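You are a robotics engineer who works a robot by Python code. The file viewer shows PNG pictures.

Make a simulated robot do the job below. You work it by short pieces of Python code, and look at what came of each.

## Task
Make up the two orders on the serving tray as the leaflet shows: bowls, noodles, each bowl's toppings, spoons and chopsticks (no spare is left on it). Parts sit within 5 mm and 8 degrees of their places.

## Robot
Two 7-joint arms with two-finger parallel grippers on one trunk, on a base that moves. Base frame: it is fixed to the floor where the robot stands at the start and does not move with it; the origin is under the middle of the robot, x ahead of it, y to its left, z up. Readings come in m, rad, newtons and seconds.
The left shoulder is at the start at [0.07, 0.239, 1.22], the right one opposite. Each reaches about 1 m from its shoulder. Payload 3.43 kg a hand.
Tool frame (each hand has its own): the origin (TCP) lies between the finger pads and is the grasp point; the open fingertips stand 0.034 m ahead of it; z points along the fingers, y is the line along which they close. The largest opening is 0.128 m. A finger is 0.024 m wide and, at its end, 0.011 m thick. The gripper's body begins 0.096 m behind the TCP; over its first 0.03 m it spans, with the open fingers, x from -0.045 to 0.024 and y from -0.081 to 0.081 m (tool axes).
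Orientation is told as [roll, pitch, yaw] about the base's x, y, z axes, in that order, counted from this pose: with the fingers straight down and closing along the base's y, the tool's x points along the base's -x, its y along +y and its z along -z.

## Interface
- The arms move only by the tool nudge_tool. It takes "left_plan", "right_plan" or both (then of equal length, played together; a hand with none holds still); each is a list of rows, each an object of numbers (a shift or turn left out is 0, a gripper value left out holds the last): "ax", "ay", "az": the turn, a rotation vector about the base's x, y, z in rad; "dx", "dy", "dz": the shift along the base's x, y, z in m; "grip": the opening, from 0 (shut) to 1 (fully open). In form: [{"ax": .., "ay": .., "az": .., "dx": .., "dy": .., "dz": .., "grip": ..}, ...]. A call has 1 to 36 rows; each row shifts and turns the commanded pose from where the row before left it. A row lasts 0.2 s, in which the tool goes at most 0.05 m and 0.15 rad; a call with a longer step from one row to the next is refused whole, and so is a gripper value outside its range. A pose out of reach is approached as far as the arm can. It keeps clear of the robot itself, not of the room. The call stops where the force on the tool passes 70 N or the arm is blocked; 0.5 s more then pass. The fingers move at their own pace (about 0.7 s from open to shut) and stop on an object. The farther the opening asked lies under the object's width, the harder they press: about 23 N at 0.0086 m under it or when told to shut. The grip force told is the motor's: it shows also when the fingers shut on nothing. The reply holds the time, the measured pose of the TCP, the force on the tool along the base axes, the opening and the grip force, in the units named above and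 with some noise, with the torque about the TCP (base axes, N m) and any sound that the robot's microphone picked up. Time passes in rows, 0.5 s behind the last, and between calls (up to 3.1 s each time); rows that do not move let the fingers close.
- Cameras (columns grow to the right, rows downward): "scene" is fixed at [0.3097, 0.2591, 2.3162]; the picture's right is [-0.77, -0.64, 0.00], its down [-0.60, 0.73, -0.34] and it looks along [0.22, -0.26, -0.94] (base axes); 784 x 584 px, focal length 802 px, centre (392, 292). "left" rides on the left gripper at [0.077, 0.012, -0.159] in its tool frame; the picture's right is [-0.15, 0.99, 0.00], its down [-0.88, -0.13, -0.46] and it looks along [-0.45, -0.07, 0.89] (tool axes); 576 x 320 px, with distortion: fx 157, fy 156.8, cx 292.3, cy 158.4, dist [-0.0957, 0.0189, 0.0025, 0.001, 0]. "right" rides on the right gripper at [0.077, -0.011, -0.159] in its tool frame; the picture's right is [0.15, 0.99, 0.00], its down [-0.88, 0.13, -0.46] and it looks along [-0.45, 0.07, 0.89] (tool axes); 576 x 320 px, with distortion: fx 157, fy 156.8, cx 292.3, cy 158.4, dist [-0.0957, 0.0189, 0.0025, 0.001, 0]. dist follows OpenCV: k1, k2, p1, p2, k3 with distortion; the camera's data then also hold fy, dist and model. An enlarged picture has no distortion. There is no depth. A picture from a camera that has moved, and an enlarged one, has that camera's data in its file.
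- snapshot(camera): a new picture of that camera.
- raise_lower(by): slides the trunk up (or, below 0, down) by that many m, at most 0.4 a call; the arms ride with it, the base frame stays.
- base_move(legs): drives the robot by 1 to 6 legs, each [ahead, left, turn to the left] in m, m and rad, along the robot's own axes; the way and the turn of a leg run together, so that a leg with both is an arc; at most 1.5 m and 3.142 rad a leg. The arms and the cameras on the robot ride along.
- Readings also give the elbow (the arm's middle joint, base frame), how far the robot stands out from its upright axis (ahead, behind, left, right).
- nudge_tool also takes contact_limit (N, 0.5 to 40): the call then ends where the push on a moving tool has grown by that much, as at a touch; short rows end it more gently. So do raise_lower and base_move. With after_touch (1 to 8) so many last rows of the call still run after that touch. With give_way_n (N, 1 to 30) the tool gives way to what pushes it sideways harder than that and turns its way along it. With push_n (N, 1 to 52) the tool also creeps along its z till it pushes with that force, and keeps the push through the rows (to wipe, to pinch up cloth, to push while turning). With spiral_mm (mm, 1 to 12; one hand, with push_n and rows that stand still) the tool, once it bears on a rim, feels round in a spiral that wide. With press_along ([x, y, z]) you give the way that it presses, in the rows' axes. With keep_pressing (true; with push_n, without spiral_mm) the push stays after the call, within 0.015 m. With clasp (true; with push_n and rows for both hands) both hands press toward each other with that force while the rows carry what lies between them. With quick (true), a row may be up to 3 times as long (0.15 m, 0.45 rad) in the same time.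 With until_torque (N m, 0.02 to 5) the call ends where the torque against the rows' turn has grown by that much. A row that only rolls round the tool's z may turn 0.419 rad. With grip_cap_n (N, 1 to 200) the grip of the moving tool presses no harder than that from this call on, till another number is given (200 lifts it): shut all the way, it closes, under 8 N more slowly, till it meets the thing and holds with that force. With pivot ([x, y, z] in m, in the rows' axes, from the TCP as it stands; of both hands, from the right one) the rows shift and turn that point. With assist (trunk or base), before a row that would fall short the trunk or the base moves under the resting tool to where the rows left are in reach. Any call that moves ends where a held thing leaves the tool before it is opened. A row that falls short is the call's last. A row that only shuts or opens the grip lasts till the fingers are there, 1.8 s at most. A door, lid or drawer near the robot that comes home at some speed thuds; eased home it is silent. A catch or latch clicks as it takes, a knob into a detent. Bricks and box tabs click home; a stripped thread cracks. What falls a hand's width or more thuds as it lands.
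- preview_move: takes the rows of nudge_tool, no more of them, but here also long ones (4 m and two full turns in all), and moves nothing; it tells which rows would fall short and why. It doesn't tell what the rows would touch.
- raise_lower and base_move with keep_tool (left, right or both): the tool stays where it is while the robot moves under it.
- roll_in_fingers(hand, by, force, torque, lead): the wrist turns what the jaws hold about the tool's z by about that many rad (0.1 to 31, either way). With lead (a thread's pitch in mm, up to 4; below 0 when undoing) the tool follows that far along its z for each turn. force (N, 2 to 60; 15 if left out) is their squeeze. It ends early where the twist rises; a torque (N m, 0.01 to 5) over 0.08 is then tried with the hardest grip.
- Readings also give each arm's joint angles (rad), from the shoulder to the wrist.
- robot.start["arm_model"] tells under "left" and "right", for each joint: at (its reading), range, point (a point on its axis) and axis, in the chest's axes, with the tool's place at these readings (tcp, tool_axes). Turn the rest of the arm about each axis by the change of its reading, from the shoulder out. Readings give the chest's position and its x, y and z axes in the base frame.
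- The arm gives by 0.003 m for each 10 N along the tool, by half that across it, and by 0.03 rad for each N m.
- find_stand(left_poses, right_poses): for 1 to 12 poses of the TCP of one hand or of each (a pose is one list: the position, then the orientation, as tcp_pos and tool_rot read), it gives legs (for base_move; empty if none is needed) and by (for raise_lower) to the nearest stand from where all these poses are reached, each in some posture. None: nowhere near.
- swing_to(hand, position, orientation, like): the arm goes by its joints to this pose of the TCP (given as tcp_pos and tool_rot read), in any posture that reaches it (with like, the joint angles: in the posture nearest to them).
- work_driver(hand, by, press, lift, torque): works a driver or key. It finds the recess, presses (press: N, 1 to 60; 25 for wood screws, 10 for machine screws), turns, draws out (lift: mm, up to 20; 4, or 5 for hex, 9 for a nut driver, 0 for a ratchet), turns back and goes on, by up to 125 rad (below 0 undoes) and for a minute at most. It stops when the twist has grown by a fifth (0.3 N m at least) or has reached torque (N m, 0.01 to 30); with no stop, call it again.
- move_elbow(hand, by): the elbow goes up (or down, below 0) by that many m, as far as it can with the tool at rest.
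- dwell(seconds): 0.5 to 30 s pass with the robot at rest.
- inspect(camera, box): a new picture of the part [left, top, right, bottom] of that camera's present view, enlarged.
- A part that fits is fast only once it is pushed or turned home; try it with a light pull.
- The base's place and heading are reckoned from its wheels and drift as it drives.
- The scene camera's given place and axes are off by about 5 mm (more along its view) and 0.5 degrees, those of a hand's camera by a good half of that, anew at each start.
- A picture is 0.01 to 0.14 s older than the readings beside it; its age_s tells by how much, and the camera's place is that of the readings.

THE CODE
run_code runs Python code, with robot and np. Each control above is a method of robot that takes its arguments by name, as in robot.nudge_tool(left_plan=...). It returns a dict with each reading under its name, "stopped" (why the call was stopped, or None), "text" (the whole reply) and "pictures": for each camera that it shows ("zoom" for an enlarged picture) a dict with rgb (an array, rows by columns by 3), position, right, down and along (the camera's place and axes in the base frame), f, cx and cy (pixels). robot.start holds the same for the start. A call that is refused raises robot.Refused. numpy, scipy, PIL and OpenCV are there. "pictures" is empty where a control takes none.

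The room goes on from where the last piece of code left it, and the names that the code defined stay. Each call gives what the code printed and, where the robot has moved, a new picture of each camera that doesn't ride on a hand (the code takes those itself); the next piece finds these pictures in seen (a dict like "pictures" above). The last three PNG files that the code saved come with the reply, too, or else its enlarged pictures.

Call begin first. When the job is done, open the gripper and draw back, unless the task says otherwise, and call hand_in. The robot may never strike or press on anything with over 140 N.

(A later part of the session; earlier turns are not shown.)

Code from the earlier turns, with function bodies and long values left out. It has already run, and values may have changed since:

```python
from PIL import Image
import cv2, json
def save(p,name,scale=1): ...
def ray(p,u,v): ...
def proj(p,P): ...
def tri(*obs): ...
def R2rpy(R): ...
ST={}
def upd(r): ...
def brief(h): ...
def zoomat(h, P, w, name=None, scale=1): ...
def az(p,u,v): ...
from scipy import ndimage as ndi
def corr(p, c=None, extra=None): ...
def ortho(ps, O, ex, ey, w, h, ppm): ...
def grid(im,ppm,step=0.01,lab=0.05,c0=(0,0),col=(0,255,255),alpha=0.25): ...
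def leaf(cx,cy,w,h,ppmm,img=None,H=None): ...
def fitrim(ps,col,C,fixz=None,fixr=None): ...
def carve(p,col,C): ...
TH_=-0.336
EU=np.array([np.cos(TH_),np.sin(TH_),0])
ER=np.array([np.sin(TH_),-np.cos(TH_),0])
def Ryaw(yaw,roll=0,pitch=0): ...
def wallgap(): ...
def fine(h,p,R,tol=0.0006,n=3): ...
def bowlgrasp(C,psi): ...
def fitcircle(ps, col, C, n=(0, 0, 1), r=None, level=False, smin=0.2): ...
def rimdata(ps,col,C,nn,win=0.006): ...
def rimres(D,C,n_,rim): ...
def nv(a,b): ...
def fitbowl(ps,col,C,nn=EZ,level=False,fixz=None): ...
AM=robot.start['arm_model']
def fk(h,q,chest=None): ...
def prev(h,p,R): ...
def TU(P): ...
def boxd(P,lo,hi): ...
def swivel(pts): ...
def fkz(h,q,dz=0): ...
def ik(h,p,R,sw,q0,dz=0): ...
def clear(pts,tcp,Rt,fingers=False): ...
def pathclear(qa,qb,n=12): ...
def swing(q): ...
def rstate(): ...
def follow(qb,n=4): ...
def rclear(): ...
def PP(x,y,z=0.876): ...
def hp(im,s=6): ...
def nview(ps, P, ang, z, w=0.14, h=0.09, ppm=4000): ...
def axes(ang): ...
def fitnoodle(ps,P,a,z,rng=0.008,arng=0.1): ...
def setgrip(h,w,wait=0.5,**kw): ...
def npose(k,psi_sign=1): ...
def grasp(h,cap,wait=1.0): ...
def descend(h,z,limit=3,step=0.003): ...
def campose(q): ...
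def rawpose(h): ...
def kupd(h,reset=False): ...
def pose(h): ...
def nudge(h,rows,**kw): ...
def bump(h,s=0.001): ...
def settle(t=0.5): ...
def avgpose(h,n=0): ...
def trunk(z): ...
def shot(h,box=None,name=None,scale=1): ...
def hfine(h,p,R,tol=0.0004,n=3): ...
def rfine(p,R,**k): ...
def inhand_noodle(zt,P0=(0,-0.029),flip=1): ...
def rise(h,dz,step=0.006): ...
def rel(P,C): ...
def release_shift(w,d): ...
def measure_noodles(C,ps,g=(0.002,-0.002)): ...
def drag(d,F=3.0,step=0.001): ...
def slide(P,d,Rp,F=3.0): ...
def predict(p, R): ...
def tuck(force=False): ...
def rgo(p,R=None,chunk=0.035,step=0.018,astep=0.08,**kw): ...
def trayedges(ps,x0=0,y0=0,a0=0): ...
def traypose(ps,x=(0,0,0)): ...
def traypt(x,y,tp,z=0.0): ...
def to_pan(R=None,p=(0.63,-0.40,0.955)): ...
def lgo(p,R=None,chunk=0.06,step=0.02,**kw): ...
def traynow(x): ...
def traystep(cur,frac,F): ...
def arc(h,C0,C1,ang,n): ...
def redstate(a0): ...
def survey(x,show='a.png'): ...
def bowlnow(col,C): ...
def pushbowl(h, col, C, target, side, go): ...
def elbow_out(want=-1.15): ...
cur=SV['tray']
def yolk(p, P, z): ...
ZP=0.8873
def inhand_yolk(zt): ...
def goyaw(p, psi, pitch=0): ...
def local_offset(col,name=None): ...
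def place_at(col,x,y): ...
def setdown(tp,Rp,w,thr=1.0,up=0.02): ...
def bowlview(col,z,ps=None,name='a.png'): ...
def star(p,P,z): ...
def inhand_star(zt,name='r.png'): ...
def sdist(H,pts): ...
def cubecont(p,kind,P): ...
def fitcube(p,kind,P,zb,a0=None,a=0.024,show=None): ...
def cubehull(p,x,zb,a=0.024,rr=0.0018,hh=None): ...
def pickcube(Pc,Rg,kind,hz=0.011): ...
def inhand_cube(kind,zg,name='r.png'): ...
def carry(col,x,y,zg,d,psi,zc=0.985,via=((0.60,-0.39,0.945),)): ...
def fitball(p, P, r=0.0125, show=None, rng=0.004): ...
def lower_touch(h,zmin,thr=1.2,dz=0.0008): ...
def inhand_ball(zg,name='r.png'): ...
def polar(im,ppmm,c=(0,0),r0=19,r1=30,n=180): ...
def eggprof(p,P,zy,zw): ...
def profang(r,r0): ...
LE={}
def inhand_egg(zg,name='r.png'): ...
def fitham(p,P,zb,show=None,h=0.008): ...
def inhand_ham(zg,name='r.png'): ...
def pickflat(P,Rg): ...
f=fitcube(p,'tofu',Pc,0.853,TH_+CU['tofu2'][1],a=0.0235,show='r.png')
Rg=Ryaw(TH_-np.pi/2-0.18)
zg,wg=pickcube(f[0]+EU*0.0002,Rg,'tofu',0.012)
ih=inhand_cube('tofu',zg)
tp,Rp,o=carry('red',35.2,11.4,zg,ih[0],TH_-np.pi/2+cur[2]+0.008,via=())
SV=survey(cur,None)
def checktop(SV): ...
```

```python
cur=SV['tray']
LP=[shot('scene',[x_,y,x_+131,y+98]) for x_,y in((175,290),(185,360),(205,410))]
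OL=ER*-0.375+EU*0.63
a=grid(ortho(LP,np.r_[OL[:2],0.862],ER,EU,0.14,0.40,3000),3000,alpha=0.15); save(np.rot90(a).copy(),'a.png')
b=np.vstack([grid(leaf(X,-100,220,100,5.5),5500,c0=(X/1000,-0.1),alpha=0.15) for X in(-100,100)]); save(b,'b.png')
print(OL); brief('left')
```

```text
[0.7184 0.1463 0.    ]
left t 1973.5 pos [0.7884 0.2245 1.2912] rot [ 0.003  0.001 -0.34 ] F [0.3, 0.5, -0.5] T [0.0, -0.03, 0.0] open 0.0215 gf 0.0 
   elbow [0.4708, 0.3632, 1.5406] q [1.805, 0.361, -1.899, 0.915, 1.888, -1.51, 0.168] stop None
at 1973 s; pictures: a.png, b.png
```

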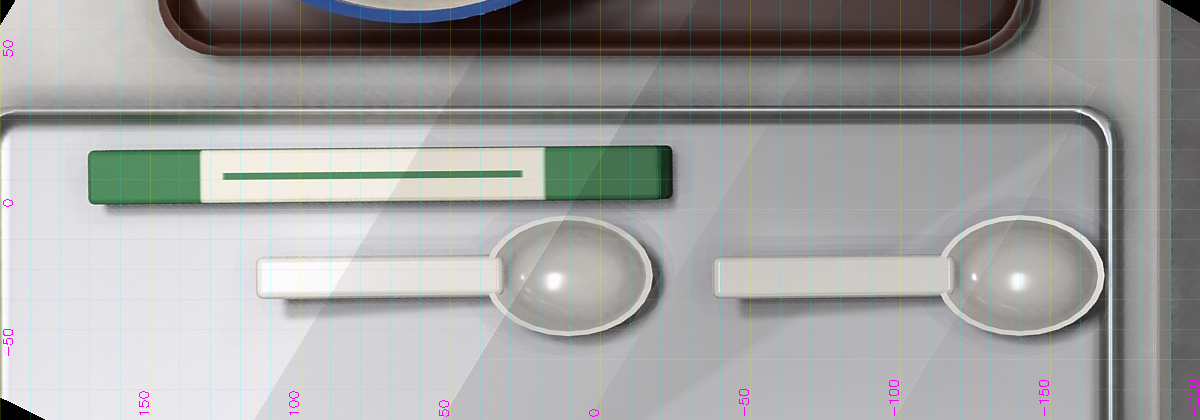

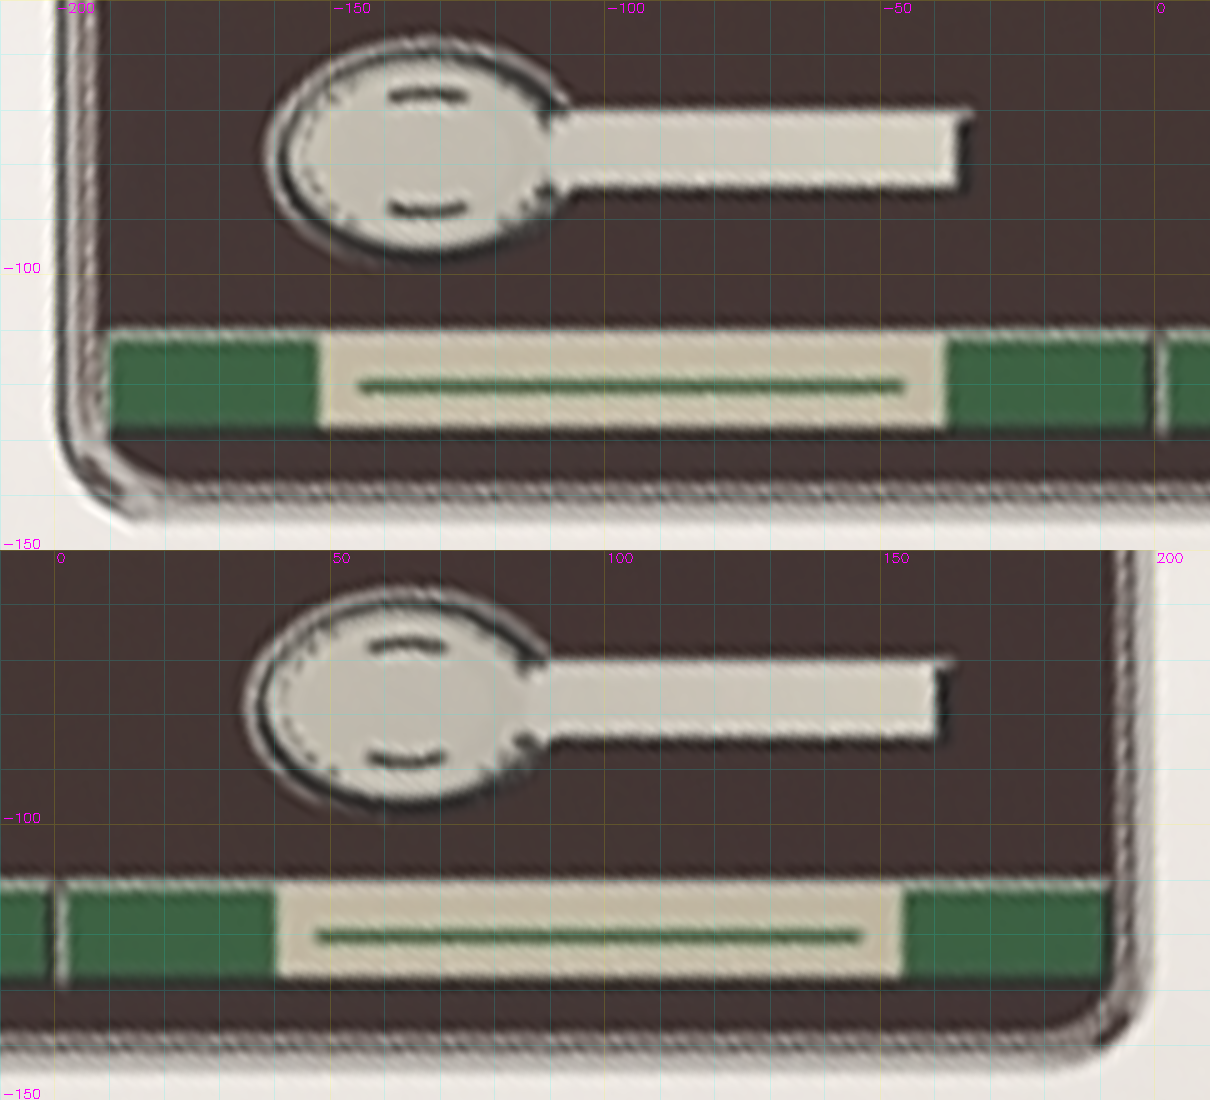

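```python
q0=np.array(ST['left_joint angles']); print(np.array(AM['left']['range']).round(2).tolist(),wallgap(),ST['chest position'])
def tb(x,y,z): return np.r_[(OL+ER*x/1000+EU*y/1000)[:2],z]
F=fk('left',q0); print('sw',np.pi-swivel(F[0]))
keys=[('sp1',tb(-22,55,0.897),TH_),('sp2',tb(-22,-95,0.897),TH_),('pk',tb(12,73,0.897),TH_),('pl1',traypt(-87,-78,cur,0.897),TH_-np.pi/2),('pl2',traypt(109,-78,cur,0.897),TH_-np.pi/2),('pp2',traypt(96,-120,cur,0.897),TH_-np.pi/2),('pp2hi',traypt(96,-120,cur,0.95),TH_-np.pi/2),('sp2hi',tb(-22,-95,0.96),TH_)]
for nm,P,psi in keys:
    print(nm,P.round(3))
    for tz in(1.452,1.36):
        o_=[]
        for sw in(-1.2,-0.6,0,0.5,0.9):
            q,e=ik('left',P,Ryaw(psi),sw,q0,tz-ST['chest position'][2]); pts=fkz('left',q,tz-ST['chest position'][2])[0]
            o_.append('sw%.1f e%.3f q6 %.2f q7 %.2f wall %.3f ez %.2f'%(sw,e,q[5],q[6],0.64-(pts[3]@-ER)-0.08,pts[3][2]))
        print('  ',tz,' | '.join(o_))
```

```text
[[-1.15, 2.97], [-0.4, 2.57], [-2.57, 2.57], [0.03, 2.51], [-2.86, 2.86], [-2.01, 2.01], [-3.0, 3.0]] 0.062 [0.0069, -0.0014, 1.4549]
sw 0.3070008597727645
sp1 [0.778 0.149 0.897]
   1.452 sw-1.2 e0.009 q6 -1.22 q7 -0.17 wall 0.228 ez 1.27 | sw-0.6 e0.009 q6 -1.19 q7 -0.12 wall 0.228 ez 1.27 | sw0.0 e0.009 q6 -1.10 q7 -0.10 wall 0.229 ez 1.28 | sw0.5 e0.009 q6 -1.08 q7 -0.11 wall 0.228 ez 1.28 | sw0.9 e0.009 q6 -1.05 q7 -0.14 wall 0.228 ez 1.28
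   1.36 sw-1.2 e0.000 q6 -1.60 q7 -0.08 wall 0.200 ez 1.15 | sw-0.6 e0.000 q6 -1.48 q7 0.09 wall 0.157 ez 1.18 | sw0.0 e0.000 q6 -1.28 q7 0.18 wall 0.139 ez 1.23 | sw0.5 e0.000 q6 -1.11 q7 0.15 wall 0.147 ez 1.27 | sw0.9 e0.000 q6 -0.99 q7 0.06 wall 0.168 ez 1.30
sp2 [0.636 0.198 0.897]
   1.452 sw-1.2 e0.000 q6 -1.76 q7 -0.01 wall 0.177 ez 1.10 | sw-0.6 e0.000 q6 -1.54 q7 0.33 wall 0.076 ez 1.17 | sw0.0 e0.000 q6 -1.20 q7 0.55 wall 0.027 ez 1.27 | sw0.5 e0.000 q6 -0.87 q7 0.63 wall 0.039 ez 1.35 | sw0.9 e0.000 q6 -0.60 q7 0.57 wall 0.081 ez 1.40
   1.36 sw-1.2 e0.000 q6 -1.99 q7 0.04 wall 0.162 ez 1.02 | sw-0.6 e0.000 q6 -1.72 q7 0.42 wall 0.050 ez 1.10 | sw0.0 e0.000 q6 -1.32 q7 0.63 wall -0.001 ez 1.23 | sw0.5 e0.000 q6 -0.95 q7 0.68 wall 0.015 ez 1.33 | sw0.9 e0.000 q6 -0.66 q7 0.61 wall 0.064 ez 1.39
pk [0.783 0.111 0.897]
   1.452 sw-1.2 e0.018 q6 -1.21 q7 -0.12 wall 0.248 ez 1.28 | sw-0.6 e0.018 q6 -1.17 q7 -0.07 wall 0.248 ez 1.28 | sw0.0 e0.018 q6 -1.09 q7 -0.05 wall 0.248 ez 1.28 | sw0.5 e0.018 q6 -1.06 q7 -0.06 wall 0.248 ez 1.28 | sw0.9 e0.018 q6 -1.04 q7 -0.08 wall 0.247 ez 1.28
   1.36 sw-1.2 e0.000 q6 -1.53 q7 -0.05 wall 0.226 ez 1.18 | sw-0.6 e0.000 q6 -1.43 q7 0.08 wall 0.196 ez 1.20 | sw0.0 e0.000 q6 -1.28 q7 0.14 wall 0.183 ez 1.23 | sw0.5 e0.000 q6 -1.14 q7 0.12 wall 0.190 ez 1.26 | sw0.9 e0.000 q6 -1.05 q7 0.05 wall 0.205 ez 1.28
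pl1 [0.593 0.018 0.897]
   1.452 sw-1.2 e0.000 q6 -1.76 q7 -1.25 wall 0.252 ez 1.10 | sw-0.6 e0.000 q6 -1.54 q7 -0.91 wall 0.160 ez 1.17 | sw0.0 e0.000 q6 -1.20 q7 -0.69 wall 0.129 ez 1.27 | sw0.5 e0.000 q6 -0.87 q7 -0.62 wall 0.157 ez 1.35 | sw0.9 e0.001 q6 -0.62 q7 -0.67 wall 0.207 ez 1.40
   1.36 sw-1.2 e0.000 q6 -1.98 q7 -1.20 wall 0.243 ez 1.03 | sw-0.6 e0.000 q6 -1.72 q7 -0.83 wall 0.138 ez 1.10 | sw0.0 e0.000 q6 -1.32 q7 -0.62 wall 0.101 ez 1.23 | sw0.5 e0.000 q6 -0.95 q7 -0.56 wall 0.132 ez 1.33 | sw0.9 e0.000 q6 -0.66 q7 -0.63 wall 0.193 ez 1.39
pl2 [ 0.528 -0.167  0.897]
   1.452 sw-1.2 e0.000 q6 -1.67 q7 -0.97 wall 0.360 ez 1.13 | sw-0.6 e0.000 q6 -1.48 q7 -0.68 wall 0.299 ez 1.19 | sw0.0 e0.000 q6 -1.18 q7 -0.50 wall 0.289 ez 1.27 | sw0.5 e0.000 q6 -0.90 q7 -0.47 wall 0.322 ez 1.34 | sw0.9 e0.003 q6 -0.74 q7 -0.52 wall 0.354 ez 1.37
   1.36 sw-1.2 e0.000 q6 -1.90 q7 -0.92 wall 0.353 ez 1.05 | sw-0.6 e0.000 q6 -1.67 q7 -0.59 wall 0.277 ez 1.12 | sw0.0 e0.000 q6 -1.31 q7 -0.41 wall 0.260 ez 1.23 | sw0.5 e0.000 q6 -0.98 q7 -0.39 wall 0.296 ez 1.32 | sw0.9 e0.000 q6 -0.72 q7 -0.50 wall 0.351 ez 1.38
pp2 [ 0.493 -0.141  0.897]
   1.452 sw-1.2 e0.000 q6 -1.75 q7 -0.92 wall 0.335 ez 1.10 | sw-0.6 e0.000 q6 -1.54 q7 -0.58 wall 0.263 ez 1.17 | sw0.0 e0.000 q6 -1.20 q7 -0.37 wall 0.252 ez 1.27 | sw0.5 e0.000 q6 -0.87 q7 -0.29 wall 0.294 ez 1.35 | sw0.9 e0.001 q6 -0.64 q7 -0.33 wall 0.345 ez 1.40
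   1.36 sw-1.2 e0.000 q6 -1.98 q7 -0.87 wall 0.333 ez 1.03 | sw-0.6 e0.000 q6 -1.72 q7 -0.50 wall 0.247 ez 1.10 | sw0.0 e0.000 q6 -1.32 q7 -0.29 wall 0.229 ez 1.23 | sw0.5 e0.000 q6 -0.95 q7 -0.24 wall 0.271 ez 1.33 | sw0.9 e0.000 q6 -0.66 q7 -0.31 wall 0.335 ez 1.39
pp2hi [ 0.493 -0.141  0.95 ]
   1.452 sw-1.2 e0.000 q6 -1.89 q7 -0.89 wall 0.332 ez 1.11 | sw-0.6 e0.000 q6 -1.64 q7 -0.53 wall 0.252 ez 1.18 | sw0.0 e0.000 q6 -1.27 q7 -0.32 wall 0.237 ez 1.30 | sw0.5 e0.000 q6 -0.92 q7 -0.25 wall 0.280 ez 1.39 | sw0.9 e0.000 q6 -0.64 q7 -0.32 wall 0.342 ez 1.45
   1.36 sw-1.2 e0.008 q6 -2.00 q7 -0.65 wall 0.290 ez 1.07 | sw-0.6 e0.000 q6 -1.81 q7 -0.45 wall 0.243 ez 1.13 | sw0.0 e0.000 q6 -1.38 q7 -0.26 wall 0.220 ez 1.26 | sw0.5 e0.000 q6 -1.00 q7 -0.23 wall 0.260 ez 1.37 | sw0.9 e0.000 q6 -0.70 q7 -0.32 wall 0.325 ez 1.44
sp2hi [0.636 0.198 0.96 ]
   1.452 sw-1.2 e0.000 q6 -1.92 q7 0.02 wall 0.166 ez 1.11 | sw-0.6 e0.000 q6 -1.67 q7 0.39 wall 0.058 ez 1.19 | sw0.0 e0.000 q6 -1.29 q7 0.61 wall 0.006 ez 1.30 | sw0.5 e0.000 q6 -0.93 q7 0.67 wall 0.021 ez 1.40 | sw0.9 e0.000 q6 -0.64 q7 0.61 wall 0.068 ez 1.46
   1.36 sw-1.2 e0.009 q6 -2.00 q7 0.30 wall 0.089 ez 1.08 | sw-0.6 e0.000 q6 -1.83 q7 0.47 wall 0.037 ez 1.13 | sw0.0 e0.000 q6 -1.40 q7 0.66 wall -0.014 ez 1.26 | sw0.5 e0.000 q6 -1.01 q7 0.69 wall 0.006 ez 1.37 | sw0.9 e0.000 q6 -0.71 q7 0.60 wall 0.059 ez 1.44
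at 1973 s; pictures: none, as the robot has not moved
```

```python
tuck(True); rgo([0.70,-0.42,0.99],Ryaw(TH_)); tuck(True); rstate(); trunk(1.385); rstate()
def lstate():
    q=np.array(ST['left_joint angles']); F=fk('left',q); s=(np.pi-swivel(F[0])+np.pi)%(2*np.pi)-np.pi; print('   left q',q,'sw %.2f'%s,'wall',wallgap(),'trunk',ST['chest position'][2],'pos',pose('left')[0].round(4)); return s
lstate()
upd(robot.move_elbow(hand='left',by=0.05)); bump('left'); lstate()
setgrip('left',0.05)
lgo(tb(-25,60,1.05),Ryaw(TH_)); lstate()
lgo(tb(-22,55,0.96),Ryaw(TH_)); lstate()
L1=shot('left',None,'l.png',1.5); L1z=shot('left',[190,40,400,157],'l2.png',1.5)
```

```text
q [ 0.723  0.375 -0.14   1.11   0.389 -1.806  0.288] swivel -1.17 {'post': 0.12, 'counter': 0.172, 'cont': 0.311, 'table': 0.023, 'bin': 0.289}
   q [ 0.773  0.394 -0.127  1.218  0.408 -1.96   0.312] swivel -1.19 {'post': 0.117, 'counter': 0.128, 'cont': 0.296, 'table': 0.024, 'bin': 0.288}
   left q [ 1.799  0.365 -1.892  0.922  1.881 -1.51   0.173] sw 0.30 wall 0.06 trunk 1.3884 pos [0.7887 0.2241 1.2226]
   left q [ 1.95   0.276 -2.327  0.911  2.267 -1.337  0.068] sw 0.72 wall 0.09 trunk 1.382 pos [0.7889 0.2239 1.2216]
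   left q [ 1.646  0.211 -2.142  0.901  1.995 -1.19   0.246] sw 0.54 wall 0.108 trunk 1.3854 pos [0.7833 0.1501 1.0495]
   left q [ 1.503  0.171 -2.155  0.799  1.957 -1.101  0.227] sw 0.55 wall 0.13 trunk 1.3877 pos [0.7777 0.1485 0.9605]
at 1989 s; pictures: scene, l.png, l2.png
```

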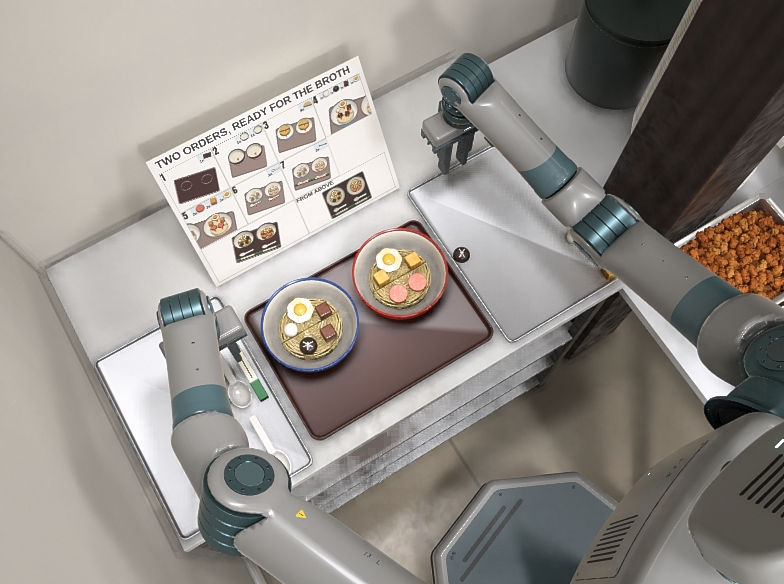

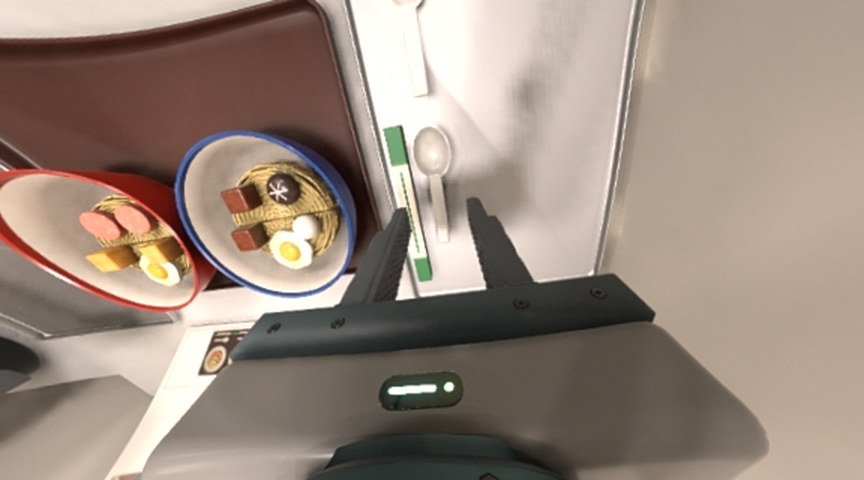

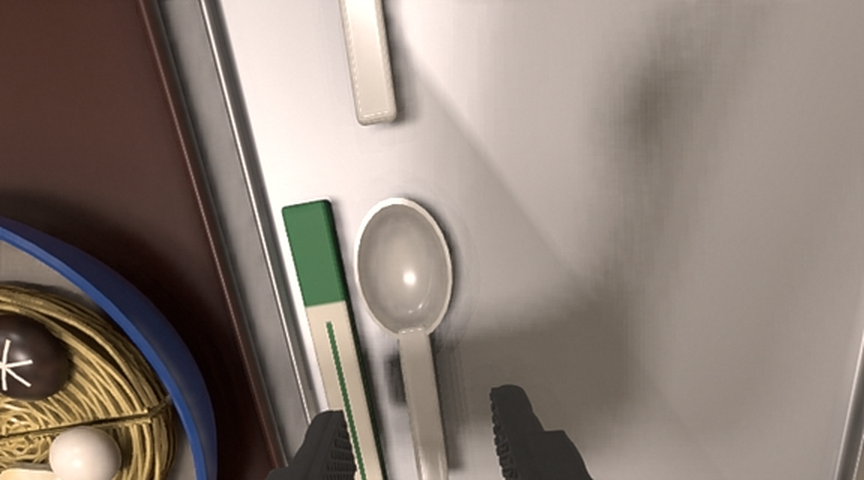

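```python
lgo(tb(-130,95,0.93),Ryaw(TH_)); lstate()
L2=shot('left',None,'l.png',1.5)
L2a=zoomat('left',tb(-10,20,0.862),120,'l2.png',1.5); L2b=zoomat('left',tb(-10,100,0.862),120,'l3.png',1.5)
```

```text
>> left hand out of reach, approached as far as the arm can: row 3 (row 3: the arm is stretched; short by 0.004 m and 0.0 rad)
>> left hand out of reach, approached as far as the arm can: row 1 (row 1: the arm is stretched; short by 0.014 m and 0.0 rad)
   left q [ 1.321 -0.037 -2.115  0.066  2.087 -1.281 -0.236] sw -2.61 wall 0.215 trunk 1.3852 pos [0.8149 0.1927 0.945 ]
at 1992 s; pictures: scene, l.png, l2.png, l3.png
```

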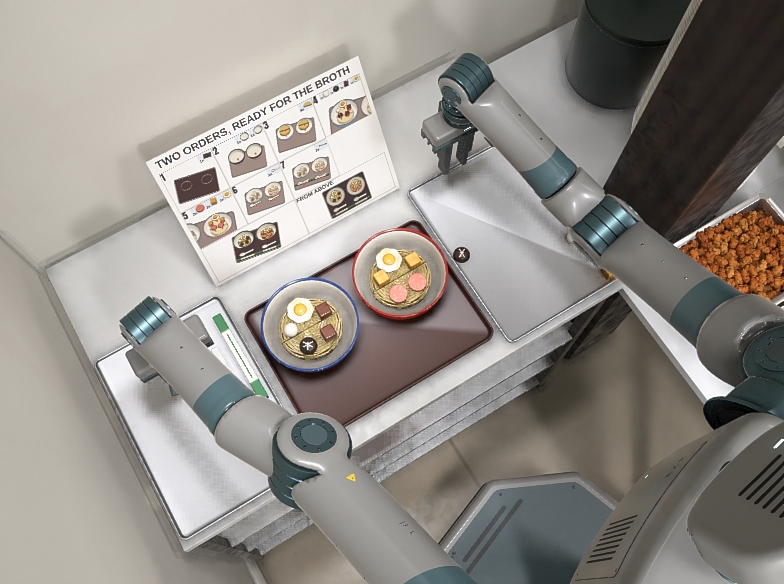

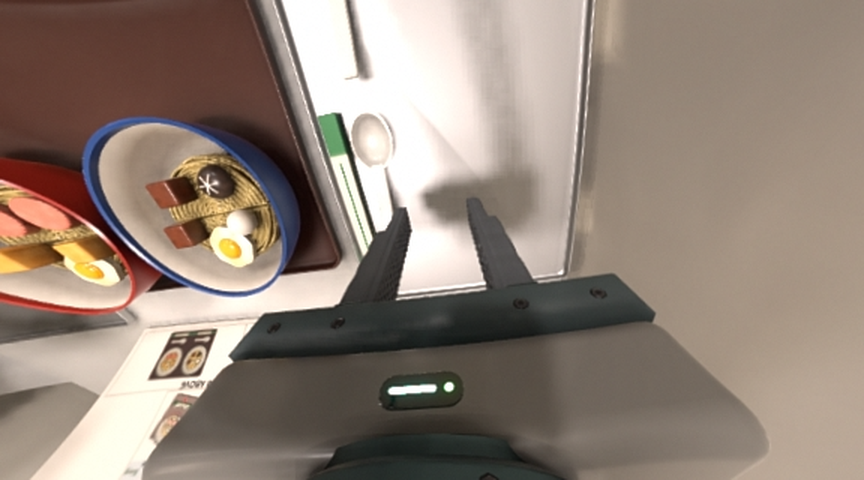

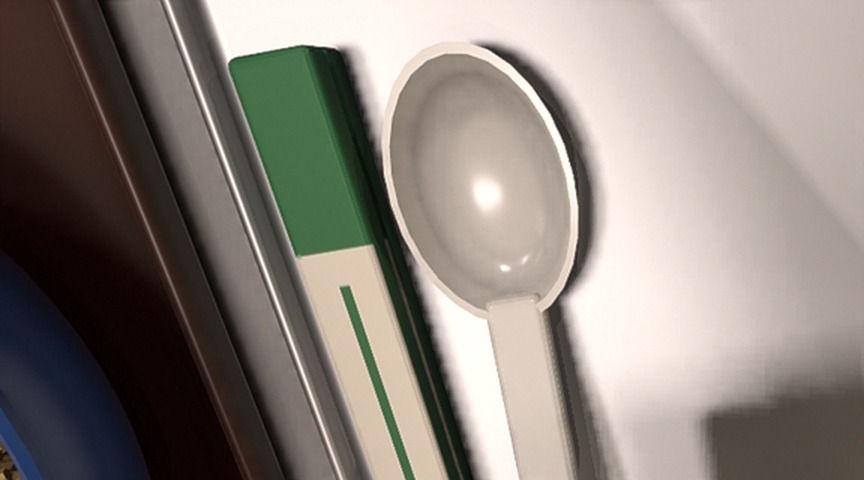

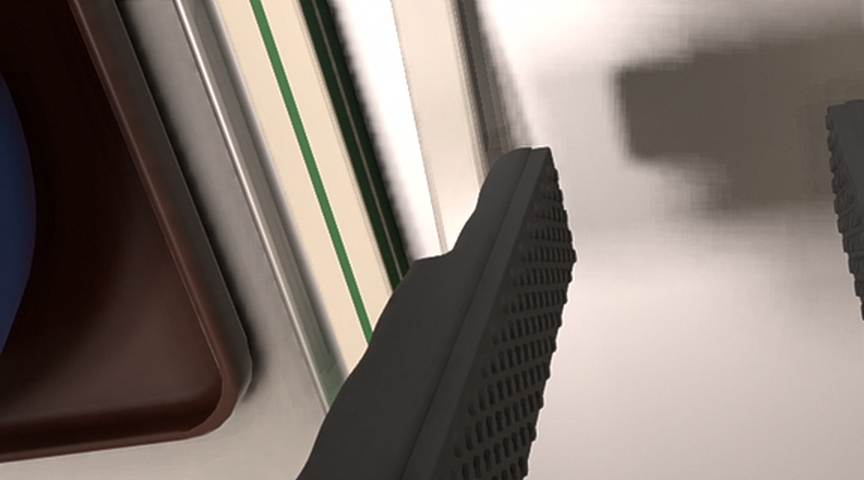

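```python
settle(0.5); kupd('left',True); brief('left'); print(pose('left')[0])
lgo(tb(-75,50,0.95),Ryaw(TH_),chunk=0.02); s=lstate()
lgo(tb(-130,30,0.93),Ryaw(TH_),chunk=0.03); s=lstate()
settle(0.5)
L2a=zoomat('left',tb(-10,45,0.862),170,'l2.png',1.5); L2b=zoomat('left',tb(-10,-100,0.862),170,'l3.png',1.5)
```

```text
left t 1992.4 pos [0.8145 0.1931 0.9449] rot [ 0.004 -0.001 -0.334] F [-1.1, -0.1, 0.2] T [-0.03, 0.02, -0.01] open 0.0503 gf 0.1 
   elbow [0.4792, 0.1977, 1.261] q [1.321, -0.035, -2.115, 0.066, 2.087, -1.281, -0.236] stop None
[0.8149 0.1926 0.9451]
   left q [ 1.473  0.22  -2.149  0.721  1.986 -1.107  0.093] sw 0.55 wall 0.107 trunk 1.3855 pos [0.7897 0.201  0.95  ]
   left q [ 1.421  0.267 -2.108  0.635  1.967 -1.119 -0.014] sw 0.52 wall 0.092 trunk 1.3855 pos [0.7903 0.2589 0.9298]
at 1998 s; pictures: scene, l2.png, l3.png
```

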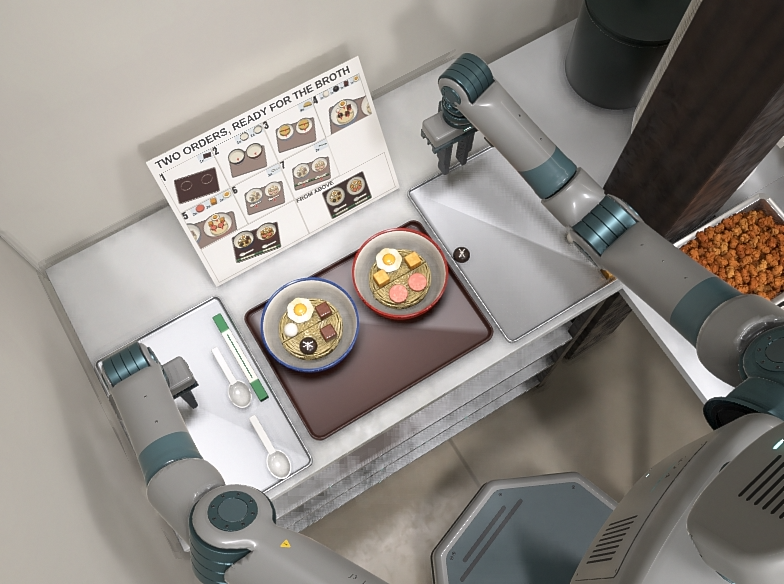

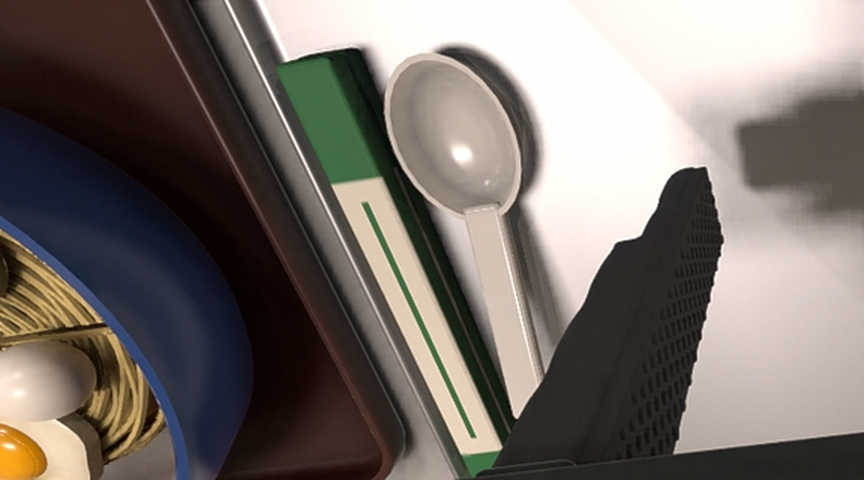

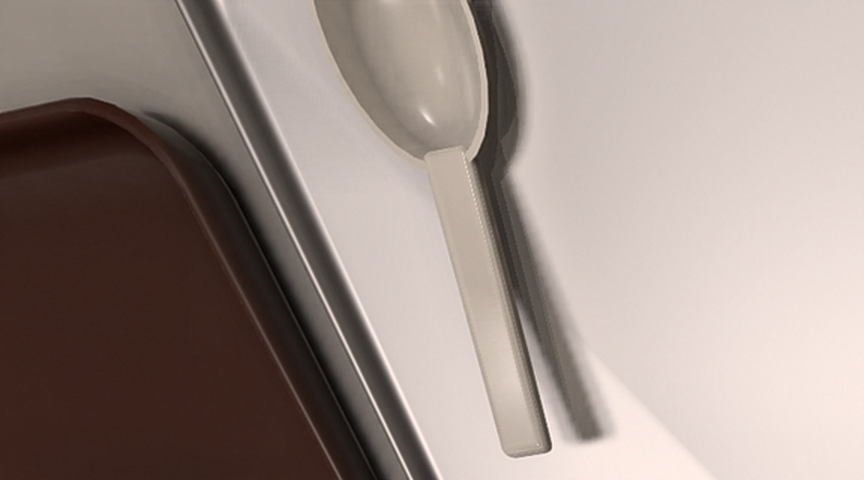

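```python
sc=corr(LP[0])
def tri2(xs,ys,p,u,v,z0=0.862):
    uv=proj(sc,tb(xs,ys,z0))[0]; P,e=tri((sc,uv[0],uv[1]),(corr(p),u/1.5,v/1.5)); return rel(P,OL),round(P[2],4),e
print('sp2 start',tri2(-22.2,-117.7,L2b,443,150)); print('sp2 end',tri2(-22.2,-38.5,L2b,524,452))
print('sp1 start',tri2(-22.2,32.7,L2a,481,207)); print('sp1 tip',tri2(-22,-17.6,L2a,418,54))
print('pk line near',tri2(12,26,L2a,366,202),'far',tri2(11,125.5,L2a,475,437))
# side faces on the vertical plane of their edge
def onplane(p,u,v,x):
    o_,d_=ray(corr(p),u/1.5,v/1.5); P=o_+d_*((OL+ER*x/1000-o_)@ER)/(d_@ER); return rel(P,OL),round(P[2],4)
print('handle side',onplane(L2b,543,440,-29),onplane(L2b,552,441,-29),onplane(L2b,470,160,-29))
print('packet side',[onplane(L2a,u,v,3) for u,v in((381,177),(398,175),(414,175))])
a=ortho(L2a,tb(3,70,0.862),-EU,np.array([0,0,1.]),0.21,0.04,5500); b=ortho(L2b,tb(-29,-95,0.866),-EU,np.array([0,0,1.]),0.21,0.06,5500)
save(np.vstack([grid(a,5500,c0=(-0.07,0.862),alpha=0.15),grid(b,5500,c0=(0.095,0.866),alpha=0.15)]),'a.png')
zoomat('scene',traypt(-170,-125,cur,0.857),60,'b.png')
```

```text
sp2 start (array([ -21.8, -118.3]), np.float64(0.8663), [0.0003, 0.0003])
sp2 end (array([-21.4, -44.2]), np.float64(0.884), [0.0002, 0.0002])
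sp1 start (array([-22. ,  31.3]), np.float64(0.8671), [0.0002, 0.0002])
sp1 tip (array([-21.7, -19.2]), np.float64(0.8688), [0.0003, 0.0003])
pk line near (array([12.1, 23.1]), np.float64(0.8711), [0.0001, 0.0001]) far (array([ 11.2, 121.7]), np.float64(0.8716), [0.0002, 0.0002])
handle side (array([-29. , -46.3]), np.float64(0.8855)) (array([-29. , -45.6]), np.float64(0.881)) (array([ -29. , -114.3]), np.float64(0.8688))
packet side [(array([ 3. , 15.3]), np.float64(0.8722)), (array([ 3. , 17.9]), np.float64(0.8635)), (array([ 3., 21.]), np.float64(0.8552))]
at 1998 s; pictures: a.png, b.png
```

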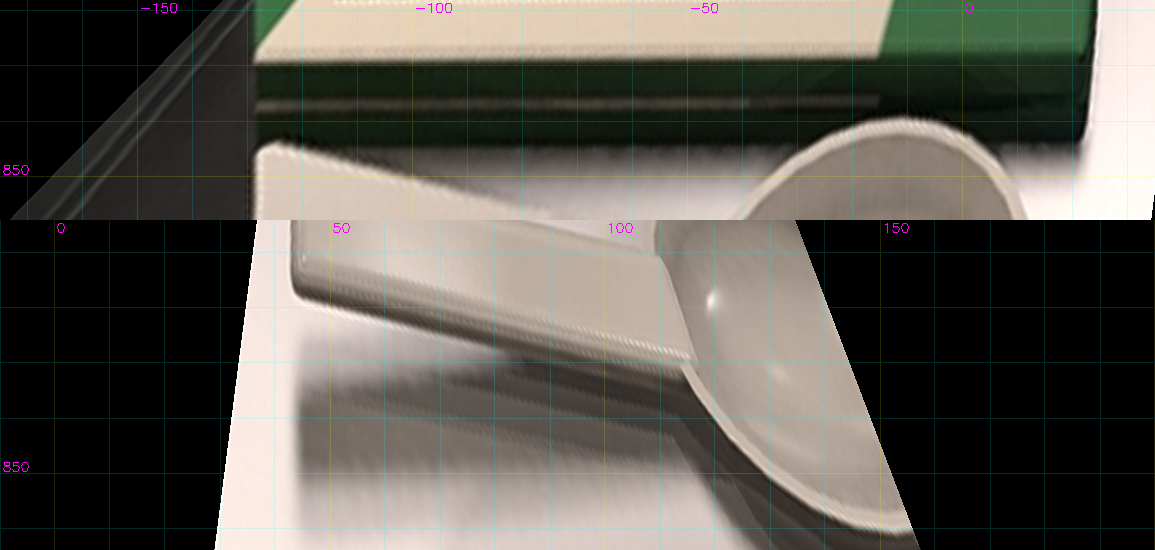

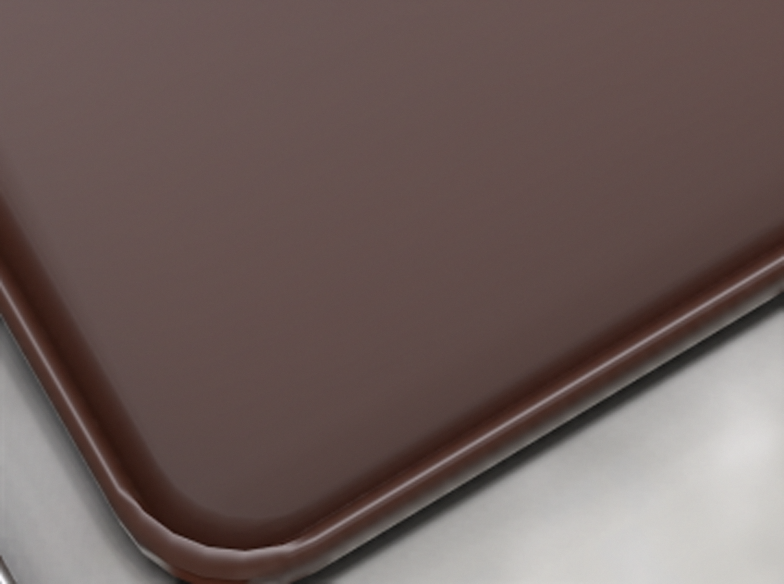

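```python
from scipy.optimize import minimize
def spoonmodel():
    t=np.linspace(0.55,2*np.pi-0.55,50); P=[np.c_[27.2*np.cos(t),19.9*np.sin(t),np.full(50,13.2)]]; N=[np.c_[np.cos(t)/27.2,np.sin(t)/19.9,0*t]]
    s=np.linspace(32,95,16); z=12+(s-23.5)*0.235
    for sg in(-1,1): P.append(np.c_[s,0*s+sg*6.9,z-1.5]); N.append(np.c_[0*s,0*s+sg,0*s])
    w=np.linspace(-5,5,8); P.append(np.c_[0*w+98.3,w,0*w+28.3]); N.append(np.c_[0*w+1,0*w,0*w])
    P=np.vstack(P); N=np.vstack(N); return P/1000,N/np.linalg.norm(N,axis=1)[:,None]
SPM=spoonmodel()
def fitmodel(ps,M,C,ang,rng=3,arng=0.03,show=None,cap=30,sel=None,d=0.0004):
    # edges of a rigid model (points, normals); C = its origin, ang = its turn from ER
    ps=ps if isinstance(ps,list) else [ps]; G=[(corr(p),cv2.GaussianBlur(p['rgb'].astype(np.float32),(0,0),0.9)) for p in ps]; P,N=M
    if sel is not None: P,N=P[sel],N[sel]
    def W(x):
        ex,ey=axes(TH_+x[2]); A=np.array([ex,ey,[0,0,1]]); return np.array(C)+ER*x[0]/1000+EU*x[1]/1000+P@A,N@A
    def sc(x):
        Q,n=W(x); tot=0
        for q,g in G:
            a,b=proj(q,Q+n*d)-.5,proj(q,Q-n*d)-.5
            D=np.sqrt(sum((ndi.map_coordinates(g[...,k],[a[:,1],a[:,0]],order=1,mode='nearest')-ndi.map_coordinates(g[...,k],[b[:,1],b[:,0]],order=1,mode='nearest'))**2 for k in range(3)))
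            tot-=(cap*np.tanh(D/cap)).mean()
        return tot/len(G)
    R_=np.arange(-rng,rng+.01,0.5); best=min(((sc([a,b,ang+c]),[a,b,ang+c]) for a in R_ for b in R_ for c in np.arange(-arng,arng+1e-6,0.01)),key=lambda v:v[0])
    x=minimize(sc,best[1],method='Nelder-Mead',options=dict(initial_simplex=np.array(best[1])+np.r_[np.zeros((1,3)),np.diag([0.3,0.3,0.004])])).x
    if show:
        im=np.array(Image.fromarray(ps[0]['rgb']).resize((ps[0]['rgb'].shape[1]*3//2,ps[0]['rgb'].shape[0]*3//2),Image.LANCZOS))
        for u in proj(G[0][0],W(x)[0]): cv2.circle(im,(int(u[0]*1.5),int(u[1]*1.5)),1,(255,0,0),-1)
        save(im,show)
    return np.array(C)+ER*x[0]/1000+EU*x[1]/1000,round(float(x[2]),4),round(float(-sc(x)),1)
S2=fitmodel(LP[2],SPM,tb(-21.8,-142.2,0.853),np.pi/2,show='a.png'); S1=fitmodel(LP[1],SPM,tb(-21.8,8.2,0.853),np.pi/2)
print(rel(S2[0],OL),S2,rel(S1[0],OL),S1)
setgrip('left',0.022)
lgo(tb(-80,-20,0.95),Ryaw(TH_),chunk=0.03); lstate()
upd(robot.move_elbow(hand='left',by=0.04)); bump('left'); lstate()
G2=S2[0]+EU*0.044
lgo(np.r_[G2[:2],0.945],Ryaw(TH_),chunk=0.03); lstate()
hfine('left',np.r_[G2[:2],0.93],Ryaw(TH_))
p=shot('left',[205,75,385,175]); f=fitmodel(p,SPM,S2[0],S2[1],show='l.png'); print(rel(f[0],S2[0]),f)
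```

```text
[ -21.7 -141. ] (array([0.5924, 0.2133, 0.853 ]), 1.5772, 26.7) [-21.7   9.1] (array([0.7342, 0.1638, 0.853 ]), 1.5656, 22.4)
   left q [ 1.552  0.408 -2.169  1.15   1.827 -1.014  0.342] sw 0.54 wall 0.043 trunk 1.3855 pos [0.7262 0.2285 0.9498]
   left q [ 1.648  0.321 -2.442  1.143  2.087 -0.86   0.265] sw 0.81 wall 0.065 trunk 1.3887 pos [0.7265 0.2283 0.9496]
   left q [ 1.761  0.347 -2.536  1.553  1.866 -0.689  0.641] sw 0.86 wall 0.053 trunk 1.3856 pos [0.6348 0.1995 0.945 ]
  err mm [ 0.1  0.1 -0.2] rad [0.001 0.001 0.   ]
[-0.1  1.1] (array([0.5935, 0.213 , 0.853 ]), 1.5535, 23.1)
at 2011 s; pictures: scene, a.png, l.png
```

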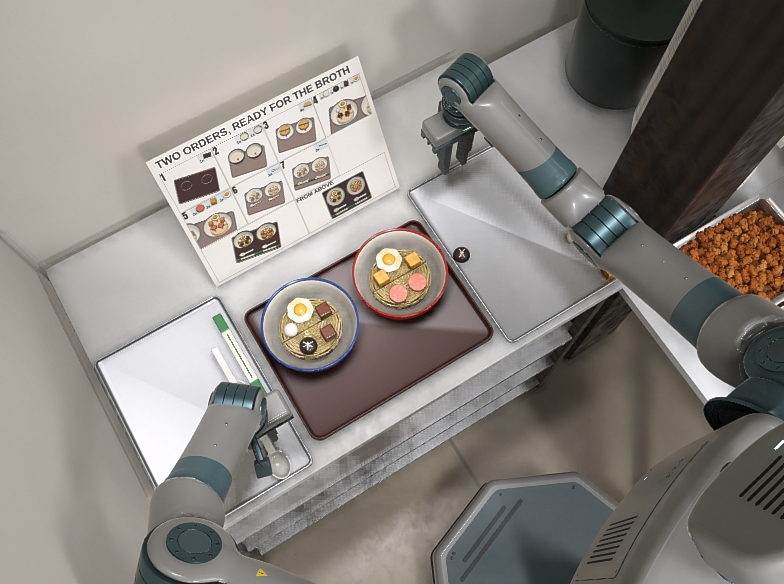

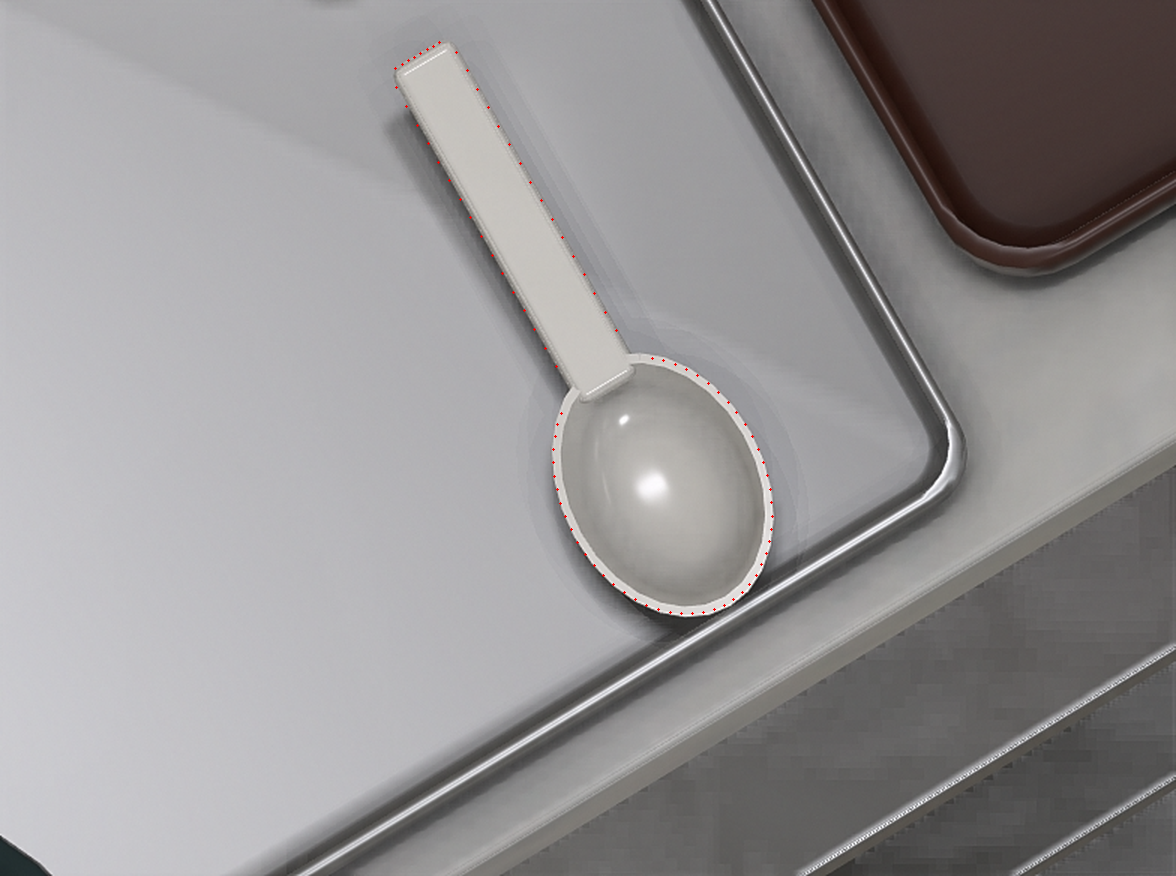

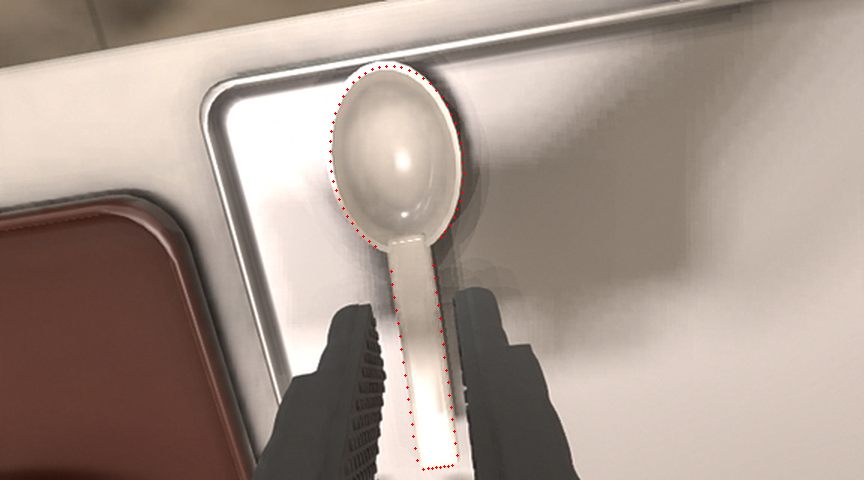

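```python
def spoonmodel():
    t=np.linspace(0.55,2*np.pi-0.55,36); P=[];N=[]
    for a,b in((27.6,20.1),(26.0,18.5)): P.append(np.c_[a*np.cos(t),b*np.sin(t),np.full(36,13.2)]); N.append(np.c_[np.cos(t)/a,np.sin(t)/b,0*t])
    s=np.linspace(32,95,16); z=12+(s-23.5)*0.235
    for sg in(-1,1): P.append(np.c_[s,0*s+sg*6.9,z-1.5]); N.append(np.c_[0*s,0*s+sg,0*s])
    w=np.linspace(-5,5,8); P.append(np.c_[0*w+97.5,w,0*w+28.3]); N.append(np.c_[0*w+1,0*w,0*w])
    P=np.vstack(P); N=np.vstack(N); return P/1000,N/np.linalg.norm(N,axis=1)[:,None]
SPM=spoonmodel()
S2=fitmodel(LP[2],SPM,S2[0],np.pi/2); S1=fitmodel(LP[1],SPM,S1[0],np.pi/2); f=fitmodel(p,SPM,S2[0],S2[1])
print(rel(S2[0],OL),S2,rel(S1[0],OL),S1,rel(f[0],S2[0]),f)
Rg=Ryaw(TH_); G=(S2[0]+f[0])/2+EU*0.044
hfine('left',np.r_[G[:2],0.915],Rg); descend('left',ZP+0.005,2.5,0.003); hfine('left',np.r_[G[:2],ZP+0.0045],Rg)
shot('left',[205,75,385,175],'l2.png',1.5)
grasp('left',8); zg=pose('left')[0][2]; wg=ST['left_opening']
rise('left',0.009,0.003); rise('left',0.016,0.004); settle(0.5); brief('left')
def inhand_spoon(zg,name='l.png'):
    p=shot('left',[205,70,385,170]); t,R=p['tcp'],p['R']; yaw=R2rpy(R)[2]-TH_; P=t+R@[0.044,0,zg-0.853]
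    f=fitmodel(p,SPM,P,np.pi/2+yaw,show=name,sel=np.r_[0:72,72:78,88:94]); d=R.T@(f[0]-t); a=f[1]-np.pi/2-yaw; print('in hand',np.round(d*1000,1),round(a,3),f[2]); return d,a
ih=inhand_spoon(zg)
```

```text
[ -21.7 -140.9] (array([0.5926, 0.2133, 0.853 ]), 1.5768, 28.6) [-21.7   9.4] (array([0.7344, 0.1637, 0.853 ]), 1.5702, 24.6) [0.8 0.3] (array([0.5926, 0.2124, 0.853 ]), 1.5742, 23.3)
  err mm [-0.1 -0.1 -0.2] rad [-0.001  0.001  0.   ]
  err mm [-0.1 -0.2  0.1] rad [-0.002  0.001  0.   ]
  grip 0.0134 6.9 [-0.3, 0.0, -0.7]
left t 2021.7 pos [0.6327 0.1993 0.9157] rot [-0.002  0.    -0.337] F [-0.8, -0.5, 0.2] T [-0.05, 0.0, -0.02] open 0.0134 gf 6.5 
   elbow [0.4593, 0.419, 1.3463] q [1.529, 0.501, -2.147, 1.518, 1.559, -0.97, 0.696] stop None
in hand [43.6  0.1 38.6] -0.008 22.8
at 2022 s; pictures: scene, l2.png, l.png
```

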